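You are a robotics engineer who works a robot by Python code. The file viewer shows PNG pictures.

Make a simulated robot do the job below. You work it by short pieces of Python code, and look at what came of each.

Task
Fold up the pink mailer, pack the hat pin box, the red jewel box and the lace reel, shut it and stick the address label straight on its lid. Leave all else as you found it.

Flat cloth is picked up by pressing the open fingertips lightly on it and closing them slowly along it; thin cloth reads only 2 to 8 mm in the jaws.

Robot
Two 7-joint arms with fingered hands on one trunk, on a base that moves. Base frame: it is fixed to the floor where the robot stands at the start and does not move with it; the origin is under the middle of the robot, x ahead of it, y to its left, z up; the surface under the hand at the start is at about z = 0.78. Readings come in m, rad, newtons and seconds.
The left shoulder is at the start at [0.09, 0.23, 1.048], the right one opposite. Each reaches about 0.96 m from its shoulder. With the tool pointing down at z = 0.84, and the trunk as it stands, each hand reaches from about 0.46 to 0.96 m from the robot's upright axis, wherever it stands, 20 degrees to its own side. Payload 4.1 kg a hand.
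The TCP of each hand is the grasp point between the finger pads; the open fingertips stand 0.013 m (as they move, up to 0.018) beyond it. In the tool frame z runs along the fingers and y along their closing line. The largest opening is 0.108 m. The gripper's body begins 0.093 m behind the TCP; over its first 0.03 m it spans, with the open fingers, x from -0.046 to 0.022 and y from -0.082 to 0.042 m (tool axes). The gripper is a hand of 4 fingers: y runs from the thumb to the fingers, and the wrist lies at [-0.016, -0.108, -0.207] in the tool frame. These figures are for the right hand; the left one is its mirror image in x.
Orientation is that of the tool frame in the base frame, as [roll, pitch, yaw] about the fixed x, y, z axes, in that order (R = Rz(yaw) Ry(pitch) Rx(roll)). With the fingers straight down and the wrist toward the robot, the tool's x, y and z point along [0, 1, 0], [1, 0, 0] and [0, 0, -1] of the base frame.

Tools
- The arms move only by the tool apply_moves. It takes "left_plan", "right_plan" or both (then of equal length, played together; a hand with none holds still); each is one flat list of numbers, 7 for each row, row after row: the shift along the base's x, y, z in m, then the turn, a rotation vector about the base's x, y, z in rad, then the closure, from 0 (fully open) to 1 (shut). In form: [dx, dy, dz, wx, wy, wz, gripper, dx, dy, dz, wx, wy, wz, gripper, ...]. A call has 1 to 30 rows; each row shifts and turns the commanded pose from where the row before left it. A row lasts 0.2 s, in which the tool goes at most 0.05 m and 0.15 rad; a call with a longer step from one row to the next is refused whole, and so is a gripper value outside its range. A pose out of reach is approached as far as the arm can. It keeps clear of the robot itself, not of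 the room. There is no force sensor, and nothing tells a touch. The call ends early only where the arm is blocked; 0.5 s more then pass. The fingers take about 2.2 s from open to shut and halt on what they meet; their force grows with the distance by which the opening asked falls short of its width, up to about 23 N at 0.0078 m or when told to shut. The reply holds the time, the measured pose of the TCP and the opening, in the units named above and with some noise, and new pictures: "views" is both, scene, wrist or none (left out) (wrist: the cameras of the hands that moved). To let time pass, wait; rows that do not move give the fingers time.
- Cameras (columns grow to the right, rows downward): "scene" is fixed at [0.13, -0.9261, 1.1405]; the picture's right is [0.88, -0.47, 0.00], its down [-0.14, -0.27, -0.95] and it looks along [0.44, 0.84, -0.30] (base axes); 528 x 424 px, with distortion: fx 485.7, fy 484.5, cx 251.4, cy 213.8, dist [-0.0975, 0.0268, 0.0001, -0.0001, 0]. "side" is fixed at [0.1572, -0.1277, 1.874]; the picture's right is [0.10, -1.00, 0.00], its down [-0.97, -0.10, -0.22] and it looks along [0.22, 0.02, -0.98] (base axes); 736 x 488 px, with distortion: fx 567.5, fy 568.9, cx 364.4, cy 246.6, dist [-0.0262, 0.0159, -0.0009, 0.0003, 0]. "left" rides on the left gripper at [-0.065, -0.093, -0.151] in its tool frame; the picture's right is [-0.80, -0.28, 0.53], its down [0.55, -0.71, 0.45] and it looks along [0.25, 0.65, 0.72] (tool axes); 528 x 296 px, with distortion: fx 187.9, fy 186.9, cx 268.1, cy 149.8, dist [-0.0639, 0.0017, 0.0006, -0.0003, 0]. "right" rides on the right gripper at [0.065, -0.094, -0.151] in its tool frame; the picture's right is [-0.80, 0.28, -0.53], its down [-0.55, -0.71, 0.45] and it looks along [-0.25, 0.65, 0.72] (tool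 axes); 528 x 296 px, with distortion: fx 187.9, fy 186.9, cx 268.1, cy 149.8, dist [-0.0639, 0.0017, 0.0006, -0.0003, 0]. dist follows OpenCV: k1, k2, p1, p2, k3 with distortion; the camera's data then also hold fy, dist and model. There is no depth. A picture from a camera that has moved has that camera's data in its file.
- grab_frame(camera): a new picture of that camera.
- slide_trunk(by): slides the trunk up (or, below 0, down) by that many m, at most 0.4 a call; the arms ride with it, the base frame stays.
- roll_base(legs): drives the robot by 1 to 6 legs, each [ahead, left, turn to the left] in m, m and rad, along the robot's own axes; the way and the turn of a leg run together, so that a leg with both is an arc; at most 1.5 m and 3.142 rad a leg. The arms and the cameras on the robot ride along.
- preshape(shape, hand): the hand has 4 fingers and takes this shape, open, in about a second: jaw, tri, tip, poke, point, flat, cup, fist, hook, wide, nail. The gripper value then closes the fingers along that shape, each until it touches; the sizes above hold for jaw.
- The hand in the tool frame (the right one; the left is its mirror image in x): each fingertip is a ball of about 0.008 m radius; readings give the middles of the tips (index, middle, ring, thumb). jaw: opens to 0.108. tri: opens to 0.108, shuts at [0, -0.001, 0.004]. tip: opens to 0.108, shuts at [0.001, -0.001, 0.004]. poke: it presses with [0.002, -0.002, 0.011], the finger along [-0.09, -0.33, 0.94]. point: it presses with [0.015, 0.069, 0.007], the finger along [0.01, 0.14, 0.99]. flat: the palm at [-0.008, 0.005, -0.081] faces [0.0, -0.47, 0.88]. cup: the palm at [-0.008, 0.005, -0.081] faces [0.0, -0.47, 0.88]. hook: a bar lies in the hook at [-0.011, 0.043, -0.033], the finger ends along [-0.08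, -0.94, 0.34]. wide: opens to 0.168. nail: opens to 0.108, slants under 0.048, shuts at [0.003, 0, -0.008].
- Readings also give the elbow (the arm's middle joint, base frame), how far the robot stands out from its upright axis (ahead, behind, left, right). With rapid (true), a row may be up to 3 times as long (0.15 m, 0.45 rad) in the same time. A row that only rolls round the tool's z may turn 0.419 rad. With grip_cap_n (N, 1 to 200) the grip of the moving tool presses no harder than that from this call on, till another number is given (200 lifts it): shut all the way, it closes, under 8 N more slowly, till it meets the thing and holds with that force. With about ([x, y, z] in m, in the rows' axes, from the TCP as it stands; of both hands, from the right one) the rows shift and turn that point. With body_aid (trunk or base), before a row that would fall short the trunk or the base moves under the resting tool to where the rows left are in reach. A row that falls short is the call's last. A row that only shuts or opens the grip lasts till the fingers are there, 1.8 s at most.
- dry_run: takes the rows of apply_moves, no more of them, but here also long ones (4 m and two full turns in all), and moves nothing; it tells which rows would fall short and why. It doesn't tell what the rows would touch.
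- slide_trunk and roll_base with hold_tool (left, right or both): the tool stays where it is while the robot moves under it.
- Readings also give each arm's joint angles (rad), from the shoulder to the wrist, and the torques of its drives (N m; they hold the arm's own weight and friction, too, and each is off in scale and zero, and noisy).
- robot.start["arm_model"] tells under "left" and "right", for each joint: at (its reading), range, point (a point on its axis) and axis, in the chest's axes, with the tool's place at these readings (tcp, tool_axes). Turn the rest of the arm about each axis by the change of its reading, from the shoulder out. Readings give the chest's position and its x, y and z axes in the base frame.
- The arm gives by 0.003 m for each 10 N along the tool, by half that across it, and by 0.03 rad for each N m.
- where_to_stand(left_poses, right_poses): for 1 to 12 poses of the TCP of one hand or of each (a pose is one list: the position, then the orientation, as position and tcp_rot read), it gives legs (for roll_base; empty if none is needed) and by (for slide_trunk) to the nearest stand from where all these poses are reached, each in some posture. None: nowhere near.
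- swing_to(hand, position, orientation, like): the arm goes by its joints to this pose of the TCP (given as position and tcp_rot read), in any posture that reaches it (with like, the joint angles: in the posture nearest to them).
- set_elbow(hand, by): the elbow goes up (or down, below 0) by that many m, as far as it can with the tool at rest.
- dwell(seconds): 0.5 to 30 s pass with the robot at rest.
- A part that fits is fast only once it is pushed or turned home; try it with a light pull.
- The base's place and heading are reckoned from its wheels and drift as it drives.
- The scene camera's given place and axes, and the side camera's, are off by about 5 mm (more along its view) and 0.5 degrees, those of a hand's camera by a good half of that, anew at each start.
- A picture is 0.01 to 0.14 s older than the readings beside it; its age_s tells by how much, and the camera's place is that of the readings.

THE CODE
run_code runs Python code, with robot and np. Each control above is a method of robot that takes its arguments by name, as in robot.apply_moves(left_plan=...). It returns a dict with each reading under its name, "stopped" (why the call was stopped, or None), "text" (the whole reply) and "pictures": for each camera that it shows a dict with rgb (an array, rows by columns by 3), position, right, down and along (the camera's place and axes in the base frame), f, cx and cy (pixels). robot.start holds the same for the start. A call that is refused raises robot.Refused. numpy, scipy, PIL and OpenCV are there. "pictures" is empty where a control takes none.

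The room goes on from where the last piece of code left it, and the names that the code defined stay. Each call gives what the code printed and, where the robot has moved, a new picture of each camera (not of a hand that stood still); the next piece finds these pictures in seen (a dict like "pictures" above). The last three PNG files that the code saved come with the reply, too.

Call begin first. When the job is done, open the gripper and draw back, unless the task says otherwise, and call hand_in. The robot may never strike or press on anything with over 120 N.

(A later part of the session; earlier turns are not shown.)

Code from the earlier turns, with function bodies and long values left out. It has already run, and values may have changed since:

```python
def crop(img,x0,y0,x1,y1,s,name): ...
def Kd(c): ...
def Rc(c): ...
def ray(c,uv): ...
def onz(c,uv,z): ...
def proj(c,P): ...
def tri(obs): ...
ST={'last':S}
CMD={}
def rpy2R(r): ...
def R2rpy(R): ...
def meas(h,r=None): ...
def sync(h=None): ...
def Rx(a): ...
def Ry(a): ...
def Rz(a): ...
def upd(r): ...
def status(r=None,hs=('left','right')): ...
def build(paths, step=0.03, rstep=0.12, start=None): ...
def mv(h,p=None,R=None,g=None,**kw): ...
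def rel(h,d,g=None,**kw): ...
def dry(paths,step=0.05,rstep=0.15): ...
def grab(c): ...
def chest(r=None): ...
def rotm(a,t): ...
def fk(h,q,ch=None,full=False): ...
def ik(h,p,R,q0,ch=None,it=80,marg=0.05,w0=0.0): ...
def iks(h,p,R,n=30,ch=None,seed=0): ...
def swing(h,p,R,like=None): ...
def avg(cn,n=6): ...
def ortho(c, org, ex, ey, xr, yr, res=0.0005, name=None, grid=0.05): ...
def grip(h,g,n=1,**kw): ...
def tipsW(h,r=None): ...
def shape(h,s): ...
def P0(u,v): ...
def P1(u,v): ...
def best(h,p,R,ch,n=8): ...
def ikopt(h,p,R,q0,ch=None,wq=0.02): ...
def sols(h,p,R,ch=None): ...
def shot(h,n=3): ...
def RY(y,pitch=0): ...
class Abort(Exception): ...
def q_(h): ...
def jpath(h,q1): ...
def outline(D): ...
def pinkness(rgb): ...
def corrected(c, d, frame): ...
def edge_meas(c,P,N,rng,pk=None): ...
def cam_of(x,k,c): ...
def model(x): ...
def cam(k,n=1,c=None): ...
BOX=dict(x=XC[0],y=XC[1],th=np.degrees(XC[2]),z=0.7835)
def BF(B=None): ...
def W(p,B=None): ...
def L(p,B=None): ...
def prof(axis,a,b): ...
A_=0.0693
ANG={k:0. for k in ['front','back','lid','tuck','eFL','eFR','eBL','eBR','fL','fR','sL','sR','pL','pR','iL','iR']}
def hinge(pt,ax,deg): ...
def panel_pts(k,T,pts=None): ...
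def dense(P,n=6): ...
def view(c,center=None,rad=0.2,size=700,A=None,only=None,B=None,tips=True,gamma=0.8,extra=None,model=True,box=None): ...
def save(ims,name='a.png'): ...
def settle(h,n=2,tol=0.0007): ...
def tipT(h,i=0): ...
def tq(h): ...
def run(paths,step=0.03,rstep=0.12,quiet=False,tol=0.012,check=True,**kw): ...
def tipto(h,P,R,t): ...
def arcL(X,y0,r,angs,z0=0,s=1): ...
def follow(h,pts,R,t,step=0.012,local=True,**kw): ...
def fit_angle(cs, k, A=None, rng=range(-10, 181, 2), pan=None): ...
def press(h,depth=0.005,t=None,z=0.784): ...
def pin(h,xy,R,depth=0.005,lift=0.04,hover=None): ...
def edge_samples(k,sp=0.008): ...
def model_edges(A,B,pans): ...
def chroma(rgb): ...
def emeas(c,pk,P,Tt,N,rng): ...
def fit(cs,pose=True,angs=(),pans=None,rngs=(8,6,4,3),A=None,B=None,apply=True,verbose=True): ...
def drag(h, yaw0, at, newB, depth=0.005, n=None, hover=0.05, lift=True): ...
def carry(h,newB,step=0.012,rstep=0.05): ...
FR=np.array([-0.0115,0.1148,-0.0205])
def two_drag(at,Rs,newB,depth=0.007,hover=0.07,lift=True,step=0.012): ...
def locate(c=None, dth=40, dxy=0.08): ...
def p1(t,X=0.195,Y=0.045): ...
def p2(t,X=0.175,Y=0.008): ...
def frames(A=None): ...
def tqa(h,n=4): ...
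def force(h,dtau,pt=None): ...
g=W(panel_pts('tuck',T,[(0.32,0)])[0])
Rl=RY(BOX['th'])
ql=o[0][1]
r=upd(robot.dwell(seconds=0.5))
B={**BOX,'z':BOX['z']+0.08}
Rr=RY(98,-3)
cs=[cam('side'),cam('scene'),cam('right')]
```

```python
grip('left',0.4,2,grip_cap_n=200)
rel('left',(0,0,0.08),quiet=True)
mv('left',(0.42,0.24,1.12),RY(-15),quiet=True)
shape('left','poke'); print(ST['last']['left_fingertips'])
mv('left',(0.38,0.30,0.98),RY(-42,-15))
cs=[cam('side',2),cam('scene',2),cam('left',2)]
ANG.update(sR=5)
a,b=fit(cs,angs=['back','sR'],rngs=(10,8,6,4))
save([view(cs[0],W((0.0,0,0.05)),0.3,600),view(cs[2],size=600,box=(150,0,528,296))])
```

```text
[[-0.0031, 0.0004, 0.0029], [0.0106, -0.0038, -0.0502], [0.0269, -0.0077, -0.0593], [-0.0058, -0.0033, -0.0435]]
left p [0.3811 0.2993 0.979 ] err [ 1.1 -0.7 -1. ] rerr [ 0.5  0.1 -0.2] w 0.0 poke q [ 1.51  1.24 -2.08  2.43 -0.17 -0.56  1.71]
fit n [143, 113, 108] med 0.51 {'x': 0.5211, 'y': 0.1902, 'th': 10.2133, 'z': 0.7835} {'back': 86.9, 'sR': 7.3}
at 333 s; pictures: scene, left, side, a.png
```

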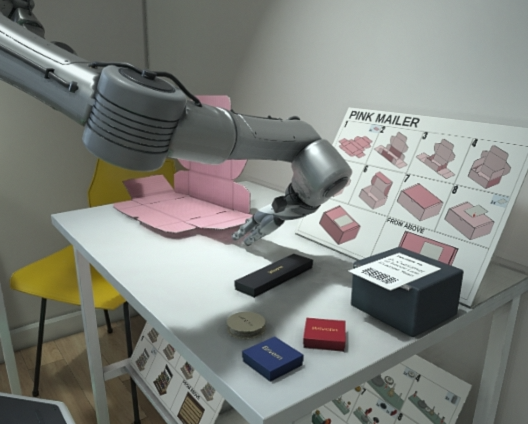

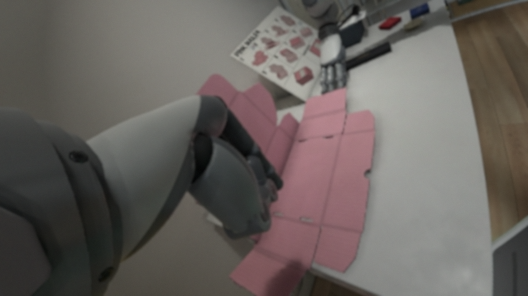

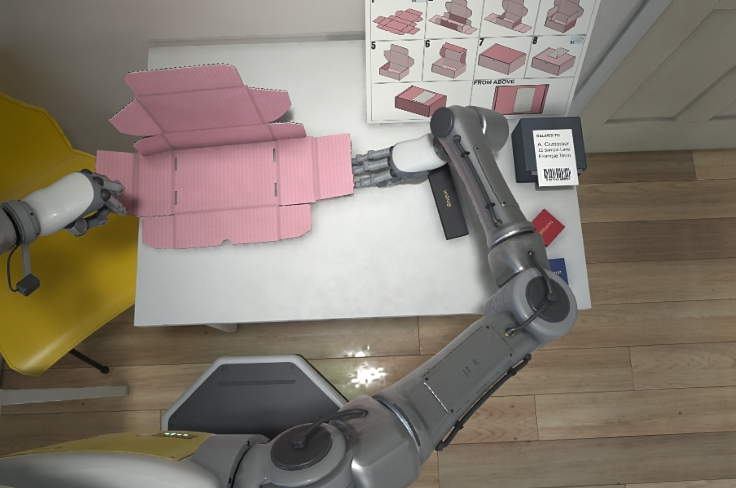

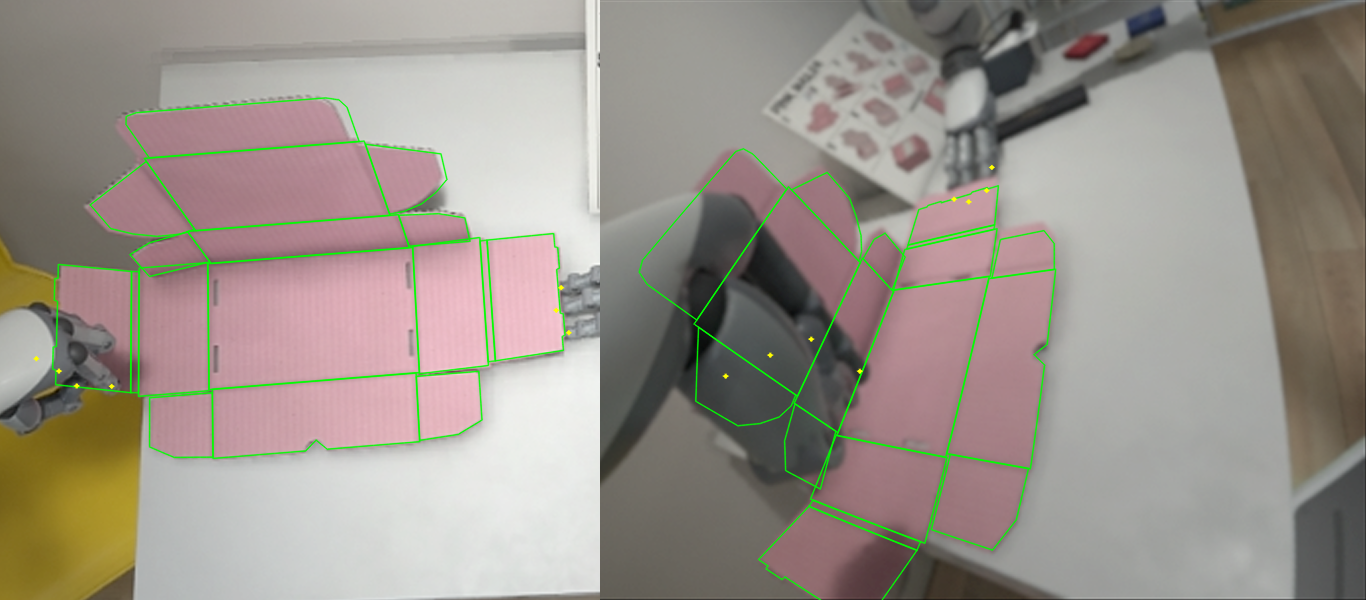

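```python
print(L(tipsW('right')))
follow('right',[(-0.003,-0.238,0.009)],Rr,FR,step=0.006)
Rl=RY(-42,-15)
pin('left',(-0.01,-0.122),Rl,depth=0.009,lift=0,hover=0.06)
cs=[cam('side',2),cam('right',2)]
ANG.update(sR=0,pR=8,iR=8)
a,b=fit(cs,angs=['back',('pR','iR')],rngs=(8,6,4)); print(L(tipsW('right')))
save([view(cs[0],W((0.0,-0.1,0.05)),0.2,600),view(cs[1],size=600,box=(150,0,450,200))])
```

```text
[[-0.0433 -0.2658  0.0126]
 [-0.0169 -0.255   0.0098]
 [ 0.0046 -0.2619  0.0168]
 [-0.0456 -0.3126  0.0182]]
right p [ 0.5648 -0.1604  0.7676] err [ 0.  -1.8  1.6] rerr [ 0.2 -0.3  0.2] w 0.0 flat q [ 0.64  0.98 -0.74  1.3   1.88 -1.25 -1.45]
pin left tip local [-0.0103 -0.1185  0.0059] bend [-0.1 -2.5  0. ] zerr 5.2
fit n [162, 110] med 0.28 {'x': 0.519, 'y': 0.2134, 'th': 9.6425, 'z': 0.7835} {'back': 87.0, 'pR': 1.4, 'iR': 1.4}
[[-0.0287 -0.2771  0.0117]
 [-0.0034 -0.2637  0.0113]
 [ 0.0192 -0.2726  0.0159]
 [-0.0304 -0.3238  0.0172]]
at 341 s; pictures: scene, right, left, side, a.png
```

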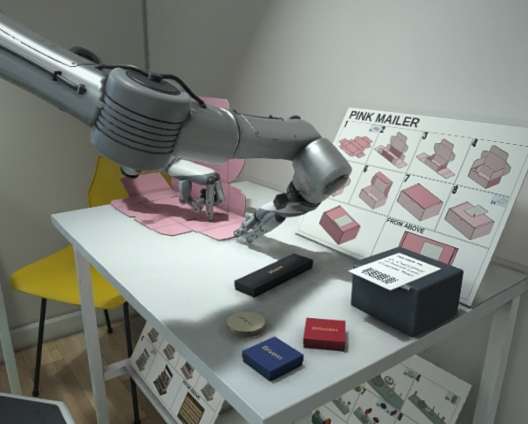

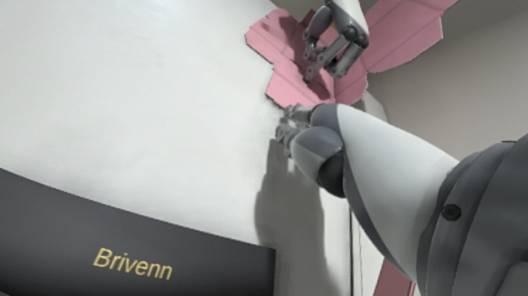

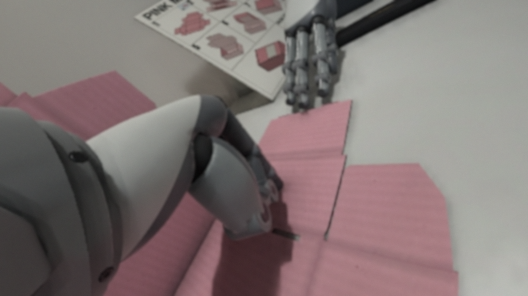

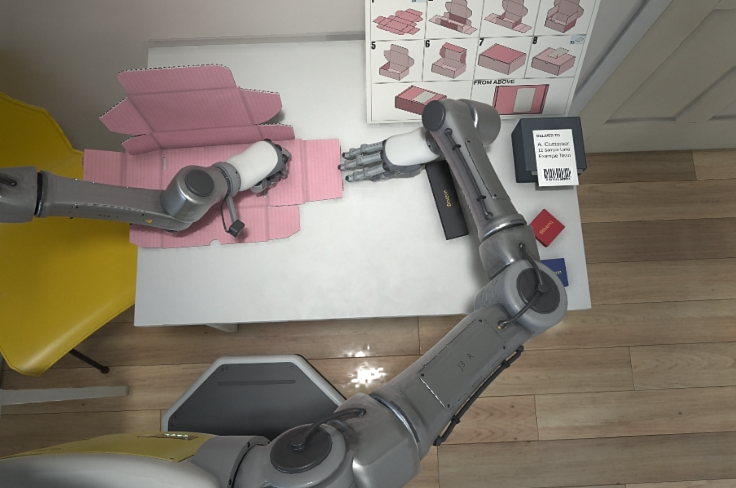

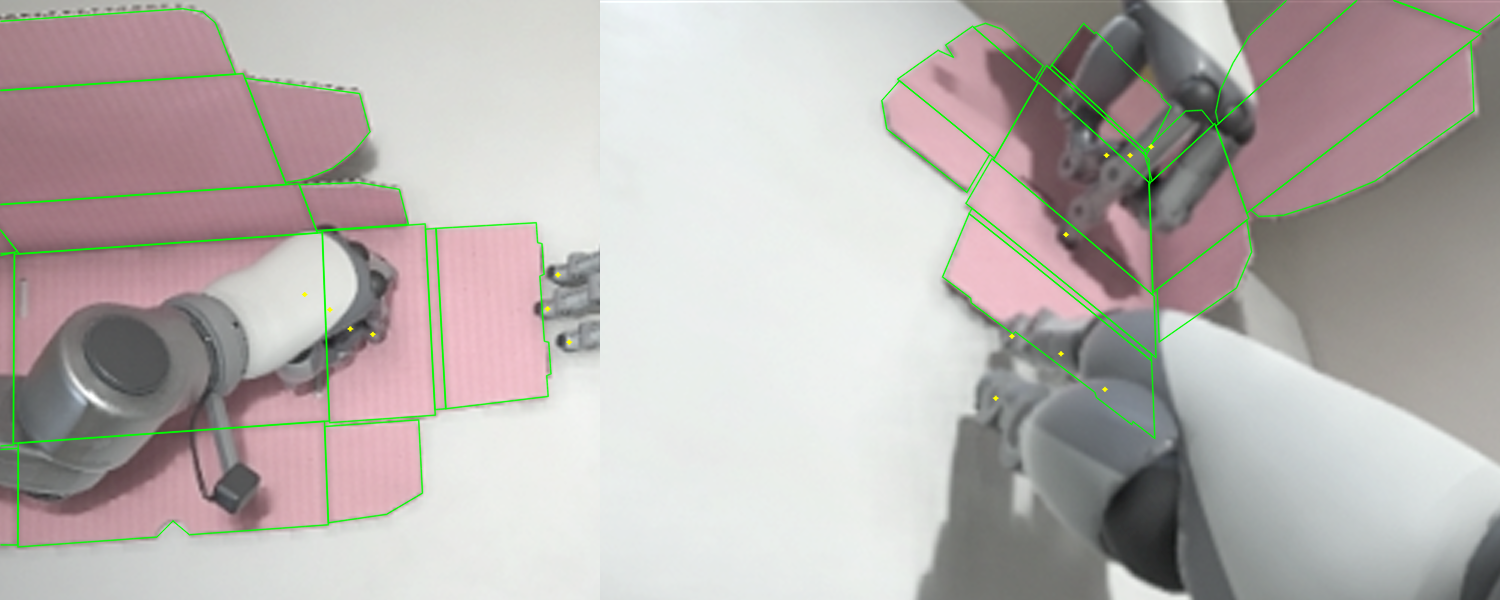

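```python
ANG.update(pR=0,iR=0)
rel('right',(0,-0.03,0.06),quiet=True)
pin('left',(-0.005,-0.118),RY(-48,-20),depth=0.009,lift=0.015,hover=0.02)
shape('right','nail'); r=grip('right',0.58,2); r=upd(robot.dwell(seconds=0.5)); print(r['right_grip_width'],r['right_fingertips'])
TH=tipT('right',3).copy()
Rr=RY(BOX['th']+90,-9)
follow('right',[(0,-0.278,0.05),(0,-0.278,0.018)],Rr,TH,step=0.02); settle('right')
for i in range(8):
    rel('right',(0,0,-0.002),quiet=True,check=False)
    b=(tipT('right',3)-TH)*1000
    print(i,'zerr %.1f'%((meas('right')[0][2]-CMD['right'][0][2])*1000),tipsW('right')[[0,3],2].round(4),b.round(1),tq('right'))
    if np.linalg.norm(b)>1.0 or meas('right')[0][2]-CMD['right'][0][2]>0.003: break
cs=[cam('scene',2),cam('right',2),cam('left',2)]
save([view(cs[0],W((0.0,-0.26,0.02)),0.06,500),view(cs[1],size=500,box=(220,90,340,210)),view(cs[2],W((0.0,-0.26,0.02)),0.06,500)])
```

```text
pin left tip local [-0.0043 -0.119   0.0071] bend [-0.3  0.2  0.1] zerr 6.0
0.0456 [[0.0011, 0.0299, -0.0079], [-0.0098, -0.0046, -0.0513], [-0.027, -0.0081, -0.0605], [-0.0027, -0.0313, -0.009]]
right p [ 0.5583 -0.0312  0.7994] err [ 0.8 -1.9  1.9] rerr [-0.1 -0.4  0.1] w 0.0456 nail q [ 0.69  0.9  -0.75  1.48  1.85 -1.18 -1.24]
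0 zerr 0.2 [0.8083 0.7996] [0. 0. 0.] [19.72 11.12  8.24  2.35  0.15  0.11  0.16]
1 zerr -1.8 [0.8043 0.7956] [0. 0. 0.] [20.09 12.14  7.97  3.29  0.17  0.18  0.1 ]
2 zerr -2.0 [0.8021 0.7934] [0. 0. 0.] [20.93 11.98  7.76  3.36  0.16  0.17  0.14]
3 zerr -1.5 [0.8006 0.7919] [0. 0. 0.] [19.89 11.5   7.83  3.21  0.12  0.15  0.17]
4 zerr -1.1 [0.799  0.7903] [0. 0. 0.] [20.6  12.28  7.54  2.99  0.15  0.09  0.16]
5 zerr -0.6 [0.7975 0.7889] [2.  0.3 0. ] [18.72 11.05  6.61  2.3   0.09 -0.13  0.19]
code19:41: RuntimeWarning: invalid value encountered in cast
  def px(P): return ((proj(c,P)-[x0,y0])*s*16).round().astype(np.int32)
at 358 s; pictures: scene, right, left, side, a.png
```

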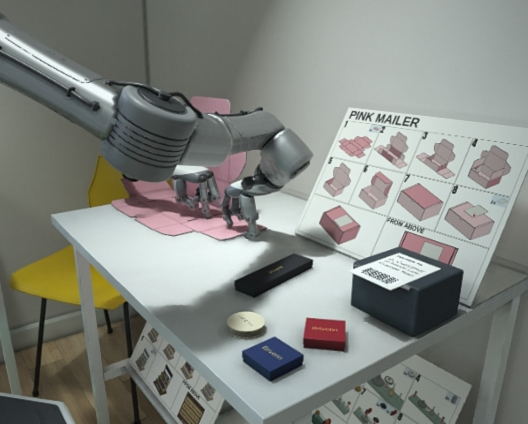

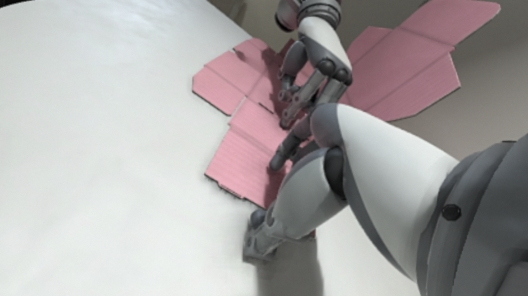

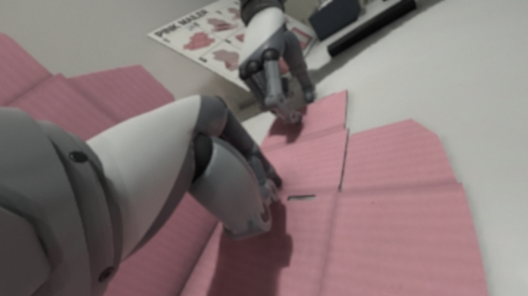

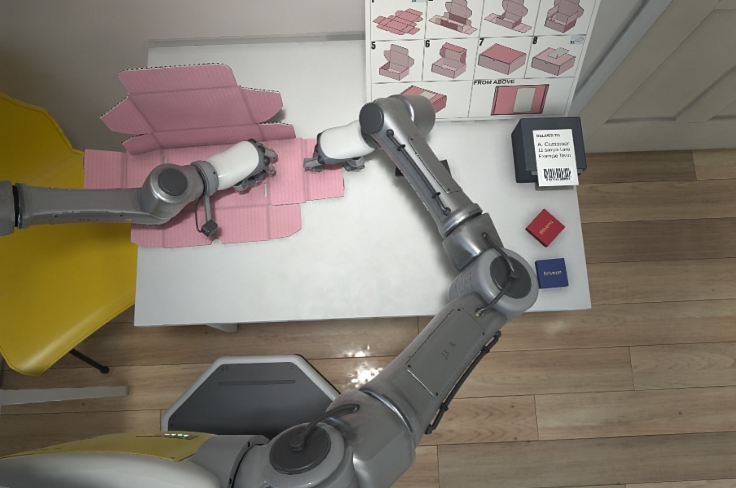

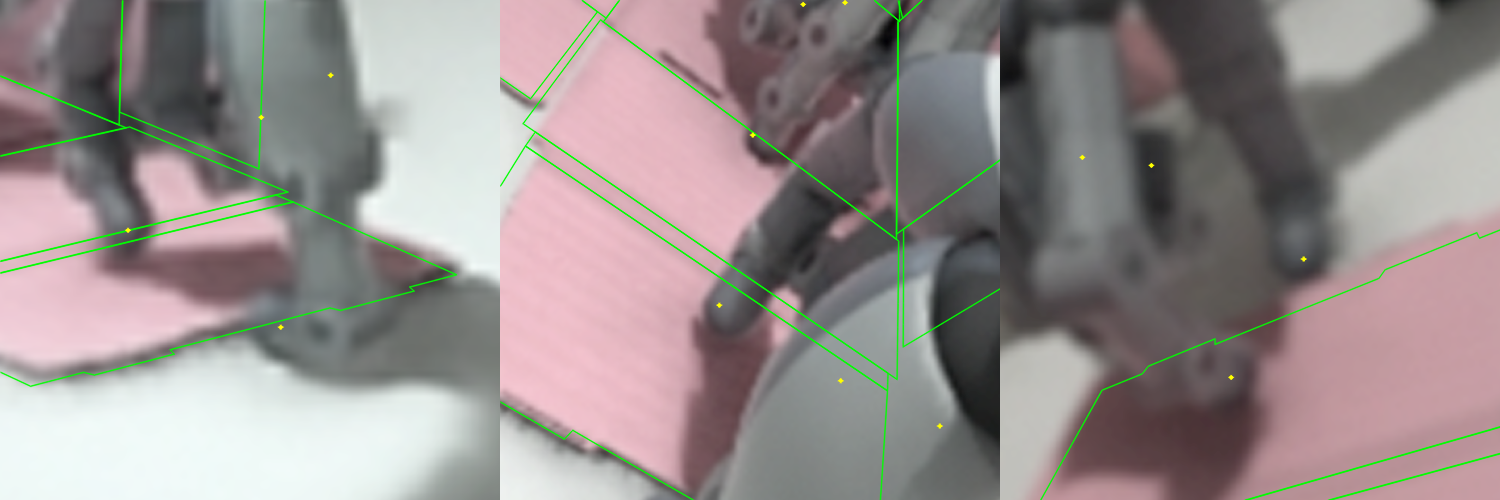

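```python
fit([cam('side',2),cam('right',2)],angs=['back',('pR','iR')],rngs=(6,4,3))
ey=Rz(BOX['th'])[:,1]
ims=[]
for i in range(5):
    rel('right',ey*0.004,quiet=True,check=False)
    print(i,L(tipsW('right'))[[0,3]].round(4).tolist(),((tipT('right',3)-TH)*1000).round(1),tq('right'),L(tipsW('left'))[0])
    if i in (2,4):
        cs=[cam('scene',2),cam('left',2)]
        ims.append(np.vstack([view(cs[0],W((0.0,-0.26,0.02)),0.06,450),view(cs[1],W((0.0,-0.26,0.02)),0.06,450)]))
save(ims)
```

```text
fit n [161, 110] med 0.42 {'x': 0.521, 'y': 0.2116, 'th': 9.9934, 'z': 0.7835} {'back': 87.0, 'pR': 1.5, 'iR': 1.5}
0 [[-0.0075, -0.2067, 0.0131], [-0.0059, -0.267, 0.0047]] [2.  0.3 0. ] [18.29 10.49  7.41  2.91 -0.08  0.15  0.  ] [-0.0071 -0.1173  0.0052]
1 [[-0.0067, -0.2042, 0.0135], [-0.0039, -0.2658, 0.0053]] [ 0.7 -0.9 -0.5] [18.4  10.65  6.94  3.15  0.35  0.05  0.16] [-0.0071 -0.1174  0.0052]
2 [[-0.0077, -0.2018, 0.0159], [-0.0051, -0.2638, 0.0061]] [ 0.9 -1.5  1.1] [19.3   7.33  6.62  3.35  0.52  0.65  0.04] [-0.007  -0.1175  0.0052]
3 [[-0.0072, -0.198, 0.0149], [-0.0049, -0.2627, 0.005]] [ 0.9 -4.3  1.2] [20.21  4.88  6.69  4.8   1.35  1.06  0.15] [-0.0068 -0.1172  0.0052]
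4 [[-0.0061, -0.1957, 0.0149], [-0.0042, -0.2591, 0.0064]] [ 1.5 -2.7  0. ] [19.64  2.67  6.6   5.87  2.17  0.74  0.13] [-0.0062 -0.1162  0.0066]
at 361 s; pictures: scene, right, side, a.png
```

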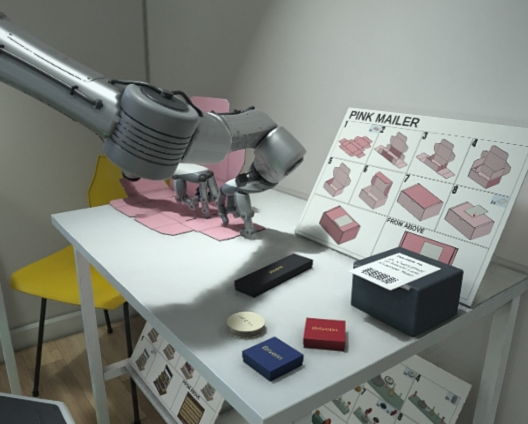

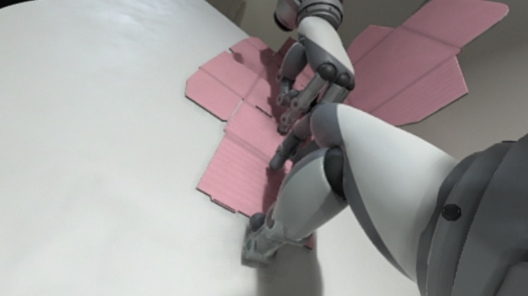

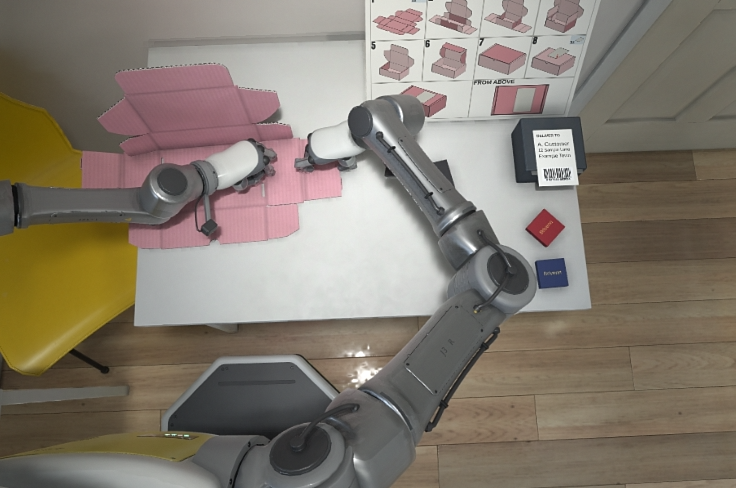

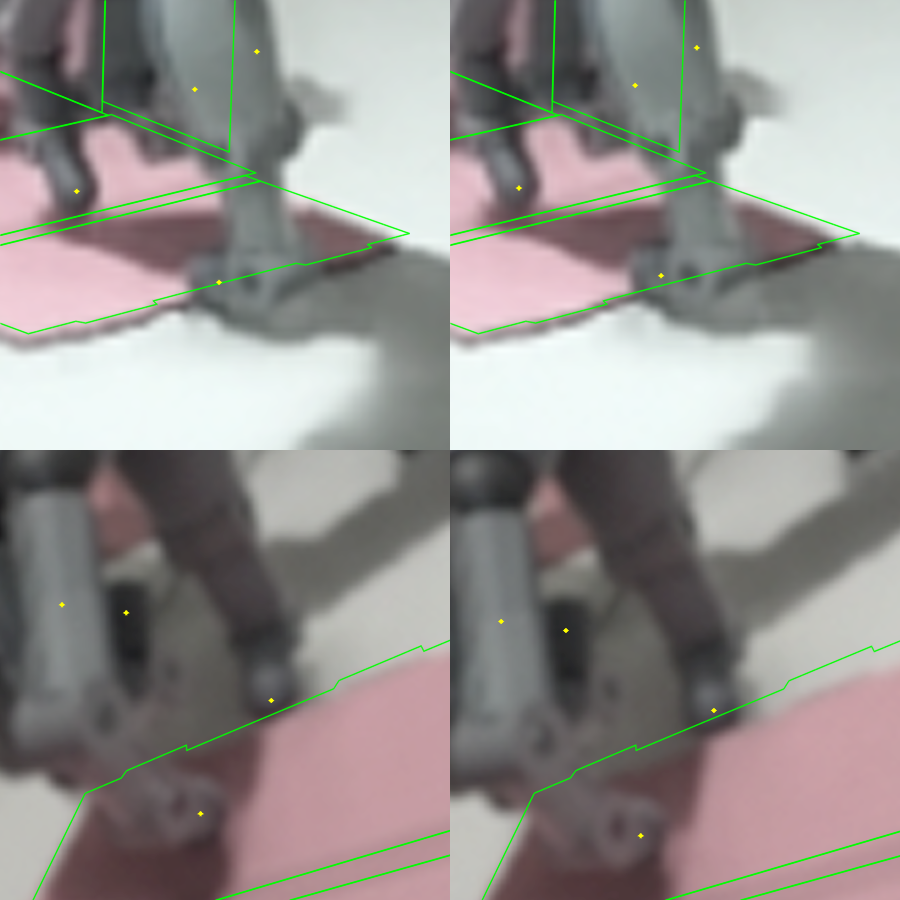

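```python
rel('right',-ey*0.005,quiet=True,check=False)
ims=[]
for i in range(4):
    rel('right',[0,0,0.004]+ey*0.0005*i,quiet=True,check=False)
    print(i,L(tipsW('right'))[[0,3]].round(4).tolist(),((tipT('right',3)-TH)*1000).round(1),tq('right'))
    if i in (1,3):
        cs=[cam('scene',2),cam('left',2)]
        ims.append(np.vstack([view(cs[0],W((0.0,-0.26,0.02)),0.06,450),view(cs[1],W((0.0,-0.26,0.02)),0.06,450)]))
save(ims)
```

```text
0 [[-0.0079, -0.2008, 0.0176], [-0.0061, -0.2595, 0.0095]] [ 1.7  2.  -0.1] [20.64  5.26  7.25  5.28  2.04  0.29  0.21]
1 [[-0.0084, -0.1991, 0.0219], [-0.0066, -0.258, 0.0138]] [ 1.6  1.7 -0.1] [21.84  5.79  8.26  4.86  1.65  0.73  0.2 ]
2 [[-0.0069, -0.1976, 0.0264], [-0.0049, -0.2566, 0.0182]] [ 1.6  1.7 -0.1] [21.64  7.55  8.46  4.61  1.08  0.67  0.11]
3 [[-0.0073, -0.196, 0.03], [-0.0043, -0.2568, 0.0214]] [ 0.3 -0.2  0.1] [21.15  7.2   8.52  4.67  1.28  0.74  0.07]
at 364 s; pictures: scene, right, side, a.png
```

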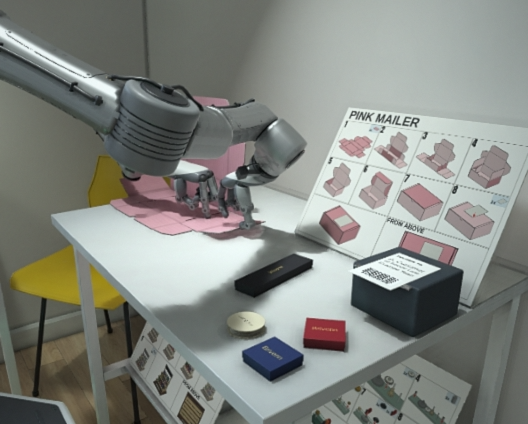

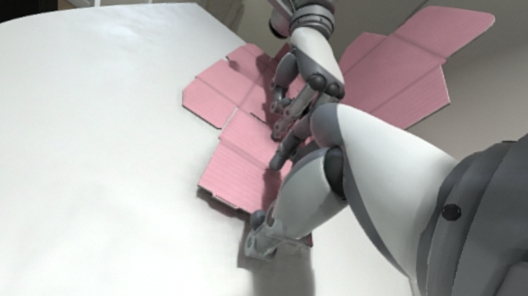

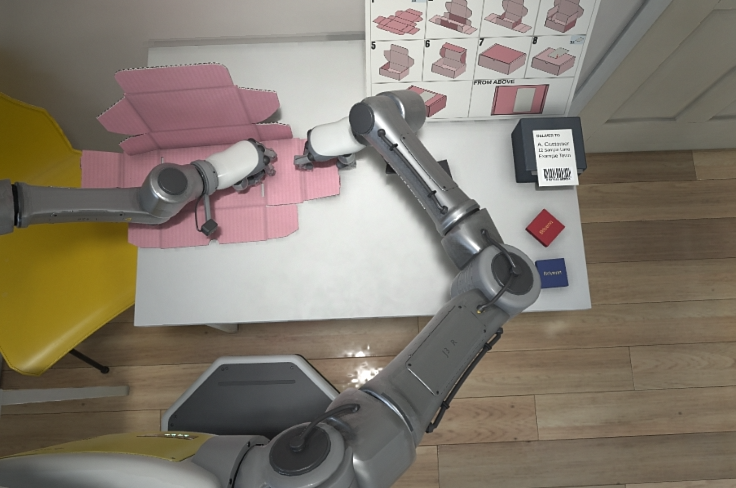

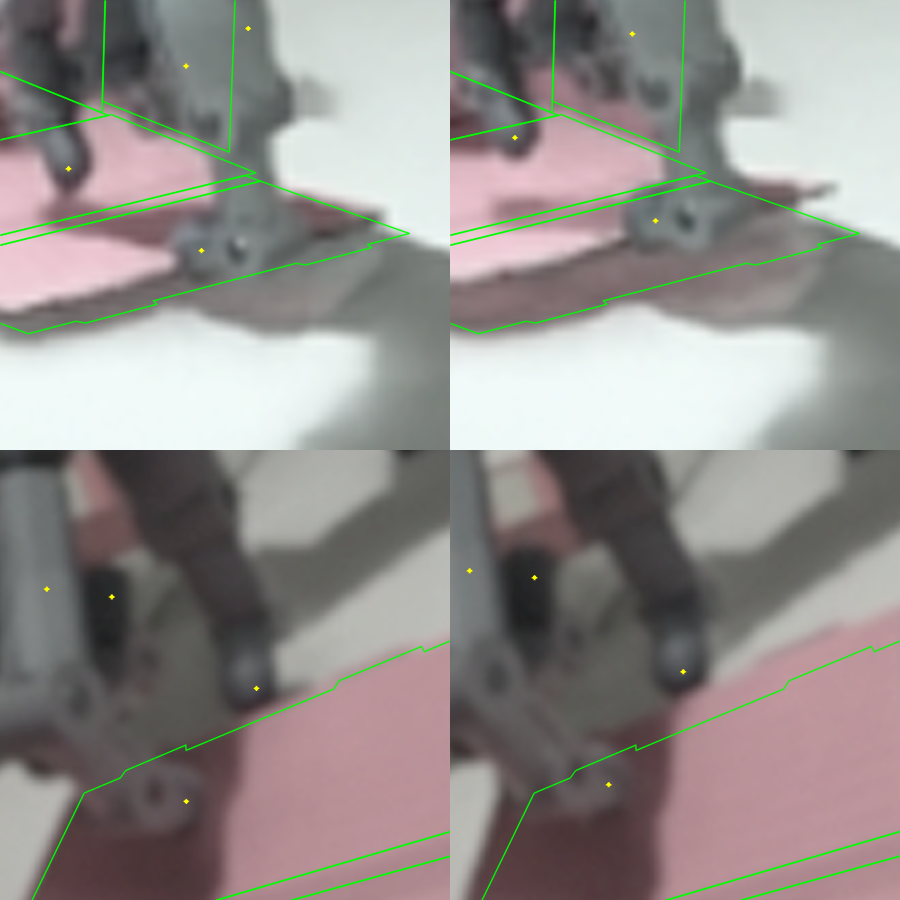

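```python
fit([cam('side',2),cam('right',2)],angs=['back',('pR','iR')],rngs=(8,6,4,3),A={'pR':6,'iR':6})
tp=L(tipsW('right'))[3]; print(tp)
# edge in the crevice: thumb centre = edge + offset
def edgeR(a):
    T=frames({'pR':a/2,'iR':a/2}); return panel_pts('iR',T,[(tp[0],-0.26)])[0]
a0=ANG['pR']*2; offs=tp-edgeR(a0); print(offs)
l0=L(CMD['right'][0]+CMD['right'][1]@TH)
pts=[l0+edgeR(a)-edgeR(a0)+np.array([0,0.002,-0.001])*(a-a0)/40 for a in (20,28,36,44,50,56)]
follow('right',pts,Rr,TH,step=0.006)
cs=[cam('side',2),cam('right',2),cam('scene',2)]
fit(cs[:2],angs=['back',('pR','iR')],rngs=(8,6,4,3),A={'pR':27,'iR':27})
save([view(cs[0],W((0.0,-0.2,0.02)),0.12,500),view(cs[1],size=500,box=(150,50,400,296)),view(cs[2],W((0.0,-0.2,0.04)),0.12,500)])
```

```text
fit n [156, 123] med 0.27 {'x': 0.5184, 'y': 0.217, 'th': 10.208, 'z': 0.7835} {'back': 86.7, 'pR': 7.4, 'iR': 7.4}
[-0.0036 -0.2626  0.0214]
[ 0.     -0.005   0.0024]
right p [0.5503 0.0221 0.8475] err [1.6 2.3 3.6] rerr [-0.5 -0.2  0.1] w 0.0429 nail q [ 0.75  0.9  -0.78  1.63  1.81 -1.14 -1.04]
fit n [149, 100] med 0.27 {'x': 0.5181, 'y': 0.2175, 'th': 10.0343, 'z': 0.7835} {'back': 86.5, 'pR': 30.9, 'iR': 30.9}
at 367 s; pictures: scene, right, side, a.png
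```

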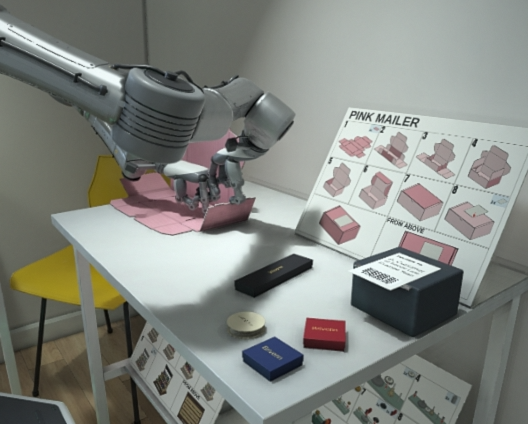

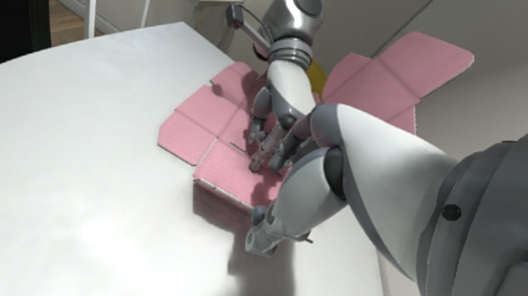

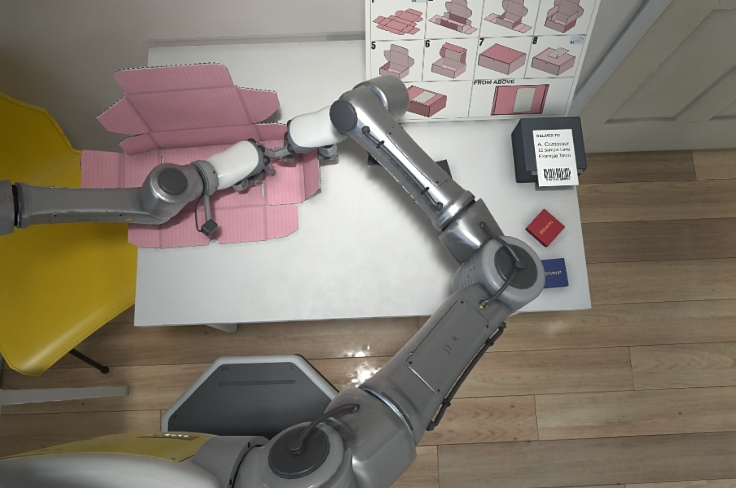

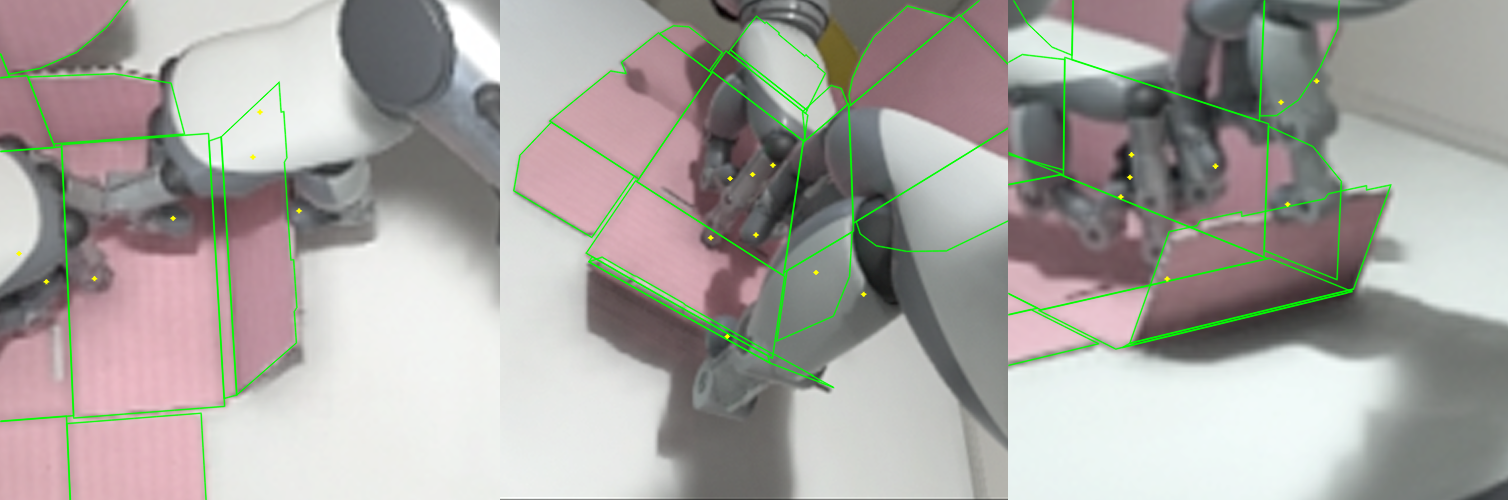

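```python
pts=[l0+edgeR(a)-edgeR(a0) for a in (46,36,28)]
pts+=[pts[-1]+[0,-0.012,0.0],pts[-1]+[0,-0.02,0.05]]
follow('right',pts,Rr,TH,step=0.012,quiet=True)
mv('right',(0.42,-0.12,0.9),RY(75))
cs=[cam('side',2),cam('right',2),cam('scene',2)]
fit(cs,angs=['back',('pR','iR'),'sR'],rngs=(8,6,4,3),A={'pR':13,'iR':13})
Rr=RY(BOX['th']+25,-9)
for X in (-0.16,-0.11):
    o=sols('right',W((X,-0.035,0.01))-Rr@TH,Rr); print([(x[0],x[1].tolist()) for x in o if x[1][5]<0][:2])
Rr=RY(BOX['th']+40,0)
for p in [(-0.14,-0.035,0.01),(-0.03,-0.035,0.05)]:
    o=sols('right',W(p)-Rr@FR,Rr); print([(x[0],x[1].tolist()) for x in o if x[1][5]<0][:2])
```

```text
right p [ 0.4197 -0.1173  0.8984] err [-0.3  2.7 -1.6] rerr [-0.1  0.3  0.2] w 0.0457 nail q [ 0.37  1.48 -0.68  2.28  1.57 -0.77 -0.43]
fit n [164, 124, 117] med 0.23 {'x': 0.519, 'y': 0.2176, 'th': 9.9834, 'z': 0.7835} {'back': 86.6, 'pR': 12.4, 'iR': 12.4, 'sR': -0.4}
[(0.39, [0.04, 0.21, -0.78, 2.12, -0.1, -1.24, 0.39]), (0.39, [0.03, 0.19, -0.76, 2.12, -0.11, -1.25, 0.35])]
[(0.5, [0.16, 0.22, -0.74, 2.01, -0.02, -1.22, 0.41]), (0.5, [0.16, 0.22, -0.74, 2.01, -0.02, -1.22, 0.41])]
[(0.2, [1.02, 0.96, -2.1, 2.31, -0.24, -0.94, 1.64]), (0.2, [1.02, 0.96, -2.1, 2.31, -0.24, -0.94, 1.64])]
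[(0.34, [1.26, 0.97, -2.06, 2.18, 0.02, -0.7, 1.61]), (0.3, [0.11, 0.26, -0.48, 2.22, 0.36, -1.52, -0.04])]
at 372 s; pictures: scene, right, side
```

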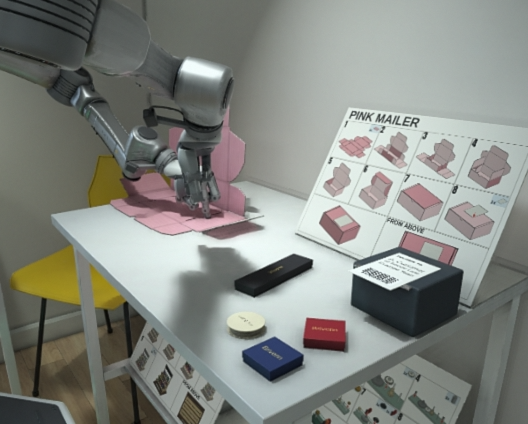

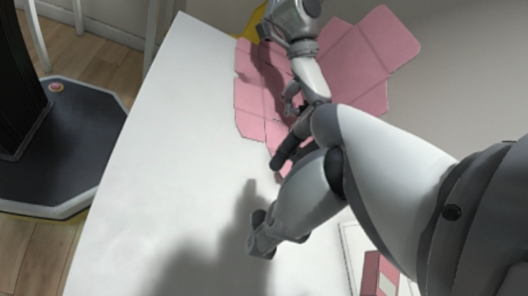

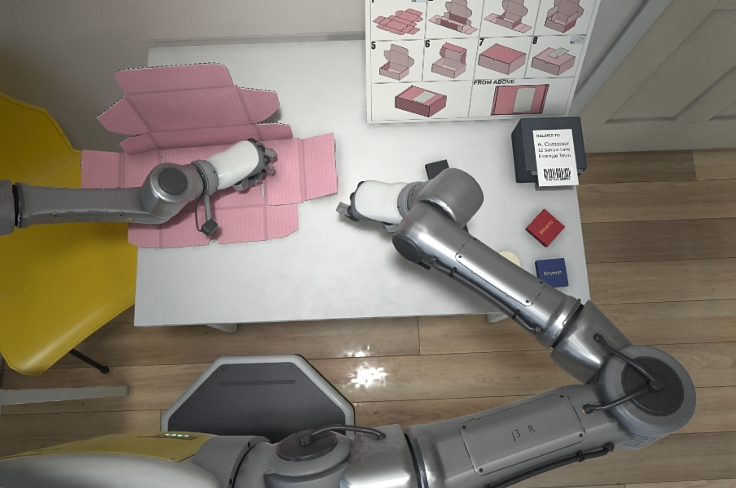

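```python
pin('left',(0.008,0.015),RY(BOX['th']-62,-22),depth=0.010,lift=0.04,hover=0.04)
Rr=RY(BOX['th']+8,-9)
tg=tipto('right',W((-0.162,-0.028,0.06)),Rr,TH)
o=[x for x in sols('right',tg,Rr) if x[1][5]<0]; print(o[:2], q_('right'))
dry({'right':[((0.36,0.0,0.89),RY(50)),(tg,Rr),(tg+[0,0,-0.055],Rr)]})
jpath('right',o[0][1])
```

```text
pin left tip local [0.0093 0.0152 0.0047] bend [-0.3  0.3  1.4] zerr 7.0
[(0.35, array([ 0.09,  0.11, -0.82,  2.16, -0.35, -1.49,  0.62]), array([ 0.08, -0.1 ,  0.85])), (0.35, array([ 0.09,  0.12, -0.83,  2.16, -0.35, -1.5 ,  0.63]), array([ 0.08, -0.1 ,  0.85]))] [ 0.372  1.478 -0.675  2.272  1.571 -0.77  -0.435]
every row is in reach
right fingertips at the last pose, as now bent (base frame): [[0.42, 0.187, 0.795], [0.385, 0.164, 0.833], [0.386, 0.146, 0.841], [0.363, 0.167, 0.787]]
0.0 tcp [ 0.42 -0.12  0.9 ] wrist [ 0.41 -0.23  1.11] elbow [ 0.16 -0.45  1.2 ]
0.2 tcp [ 0.42 -0.07  0.84] wrist [ 0.4  -0.16  1.05] elbow [ 0.17 -0.41  1.09]
0.4 tcp [ 0.42 -0.    0.8 ] wrist [ 0.38 -0.09  1.01] elbow [ 0.17 -0.36  1.  ]
0.6 tcp [0.41 0.06 0.78] wrist [ 0.35 -0.02  0.99] elbow [ 0.15 -0.29  0.93]
0.8 tcp [0.41 0.13 0.8 ] wrist [0.31 0.05 1.  ] elbow [ 0.11 -0.2   0.87]
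1.0 tcp [0.4  0.17 0.84] wrist [0.27 0.12 1.03] elbow [ 0.08 -0.1   0.85]
at 376 s; pictures: scene, left, side
```

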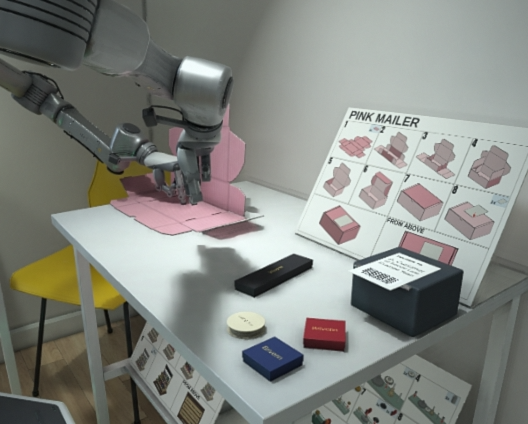

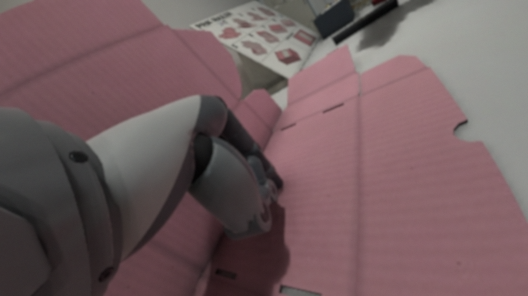

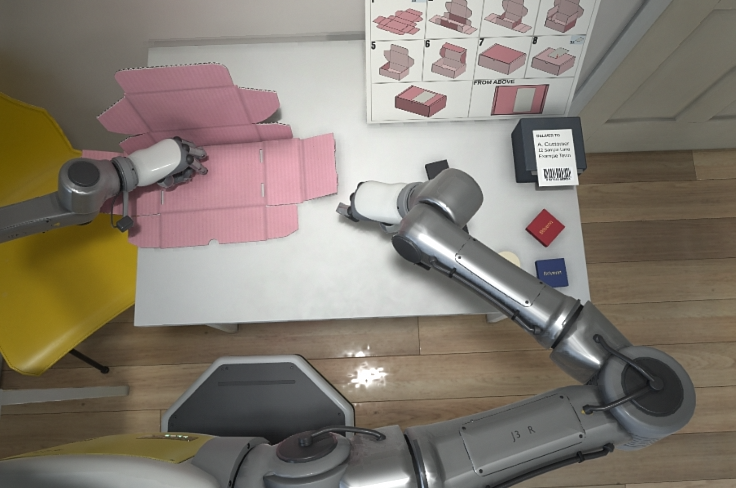

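```python
mv('right',(0.36,0.0,0.89),RY(50)); print(ST['last']['right_elbow'])
mv('right',tg,Rr); print(ST['last']['right_elbow'])
fit([cam('side',2),cam('right',2),cam('left',2)],angs=['back'],rngs=(6,4,3))
def touch_down(h,i,t0,n=9,dz=0.002,thr=0.8):
    for k in range(n):
        rel(h,(0,0,-dz),quiet=True,check=False)
        b=(tipT(h,i)-t0)*1000; ze=meas(h)[0][2]-CMD[h][0][2]
        if np.linalg.norm(b)>thr or ze>0.0035: break
    print('touch',k,'zerr %.1f'%(ze*1000),tipsW(h)[:,2].round(4),b.round(1))
follow('right',[(-0.162,-0.028,0.016)],Rr,TH,step=0.02); settle('right')
TH=tipT('right',3).copy(); touch_down('right',3,TH)
ex=Rz(BOX['th'])[:,0]; t0=tq('right')
for i in range(6):
    rel('right',ex*0.0035,quiet=True,check=False)
    F=force('right',tq('right')-t0,tipsW('right')[3])
    print(i,L(tipsW('right'))[3].round(4),((tipT('right',3)-TH)*1000).round(1),F.round(1))
    if F@ex<-7: break
cs=[cam('right',2),cam('left',2)]
save([view(cs[0],size=500,box=(150,50,400,296)),view(cs[1],W((-0.14,-0.03,0.02)),0.06,500)])
```

```text
right p [0.3574 0.0013 0.8906] err [-2.6  1.3  0.6] rerr [0.  0.1 0.3] w 0.0457 nail q [ 1.1   1.39 -1.89  2.52  0.12 -0.71  1.28]
[0.2583, -0.3986, 1.2438]
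right p [0.3931 0.1794 0.8377] err [-1.2  4.9 -1.8] rerr [ 0.1 -0.   0.1] w 0.0457 nail q [ 0.96  0.65 -1.72  2.26  0.01 -1.56  1.82]
[0.3571, -0.201, 1.065]
fit n [157, 91, 68] med 0.27 {'x': 0.5189, 'y': 0.2174, 'th': 10.0916, 'z': 0.7835} {'back': 86.5}
right p [0.3936 0.1782 0.7946] err [-0.6  4.2 -0.9] rerr [-0.  -0.1  0.2] w 0.0457 nail q [ 0.91  0.63 -1.76  2.15 -0.07 -1.48  1.84]
touch 6 zerr 2.5 [0.7965 0.8339 0.8424 0.7875] [0.2 0.8 0.9]
0 [-0.1623 -0.0262  0.0051] [-1.4 -1.9  0.4] [-0.7 -2.5  2.5]
1 [-0.1578 -0.0245  0.0049] [-1.4 -1.9  0.4] [-2.4 -1.   3.8]
2 [-0.1563 -0.027   0.0051] [-1.4 -1.9  0.4] [-3.  -1.2  6.1]
3 [-0.1485 -0.025   0.0061] [-0.1  1.4  0.7] [-2.4 -1.5  5.7]
4 [-0.1475 -0.025   0.006 ] [-1.5 -1.5  0.3] [-6.1 -1.5  7. ]
5 [-0.1472 -0.0257  0.0052] [-1.2 -3.   0. ] [-7.4 -1.8  7.3]
at 392 s; pictures: scene, right, side, a.png
```

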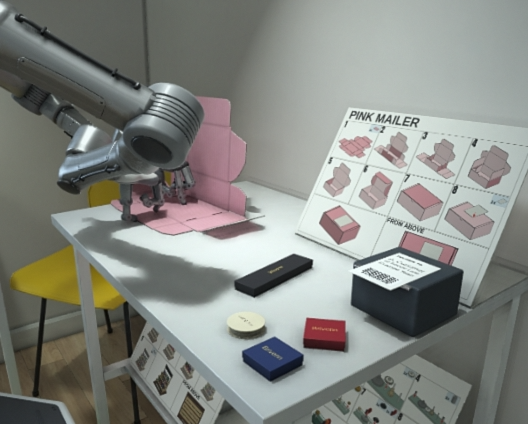

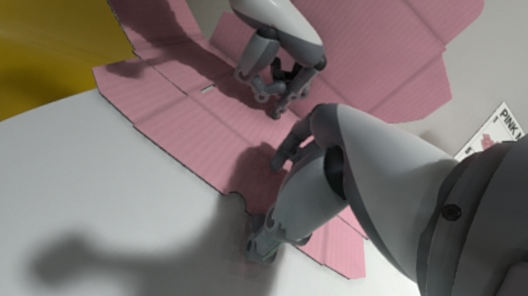

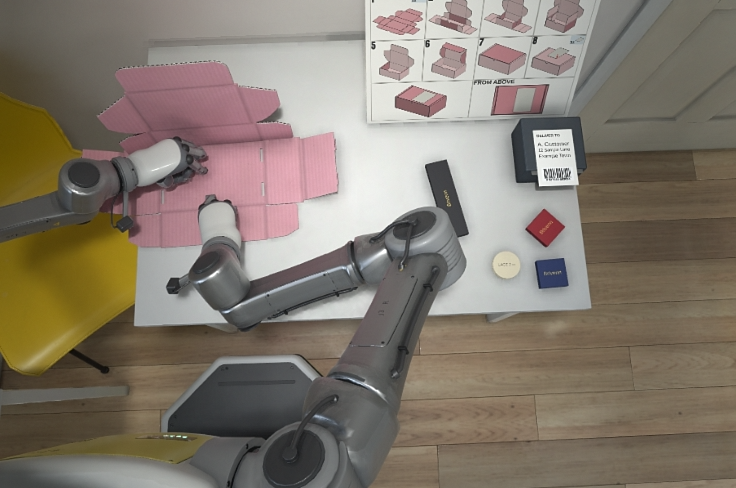

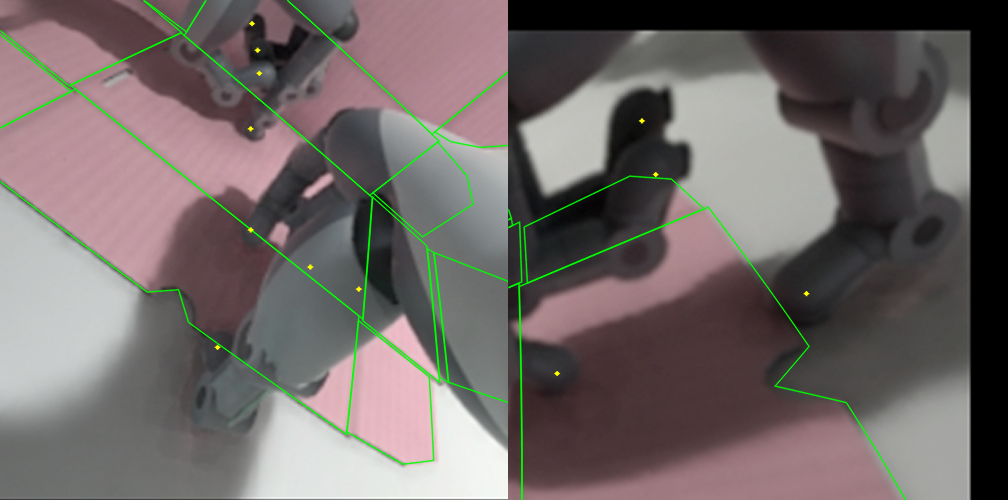

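```python
l0=L(CMD['right'][0]+CMD['right'][1]@TH); print(l0)
def eF(a,pre=0.003):
    r=0.0731-pre; return np.array([-A_-r*np.cos(np.radians(a))-0.005,l0[1],r*np.sin(np.radians(a))+0.004])
follow('right',[eF(a) for a in (0,5,10,16,22)],Rr,TH,step=0.005)
cs=[cam('side'),cam('right'),cam('left')]
a,b=fit(cs,angs=['front'],A={'front':20},rngs=(8,6,4,3))
ims=[view(cs[1],size=500,box=(50,0,400,296))]
if a['front']>14:
    follow('right',[eF(a,0.004) for a in (29,36,43,50,55)],Rr,TH,step=0.005)
    cs=[cam('side'),cam('right'),cam('left')]
    a,b=fit(cs,angs=['front'],A={'front':53},rngs=(8,6,4,3))
    ims+=[view(cs[2],size=500,box=(200,0,528,296))]
save(ims)
```

```text
[-0.1408 -0.0262  0.0023]
right p [0.4145 0.1768 0.8093] err [-1.8 -1.2 -0.2] rerr [ 0.1  0.1 -0.2] w 0.0456 nail q [ 0.96  0.65 -1.74  2.16 -0.01 -1.46  1.84]
fit n [155, 86, 71] med 0.30 {'x': 0.5221, 'y': 0.2166, 'th': 10.4701, 'z': 0.7835} {'front': 1.0}
at 394 s; pictures: scene, right, side, a.png
```

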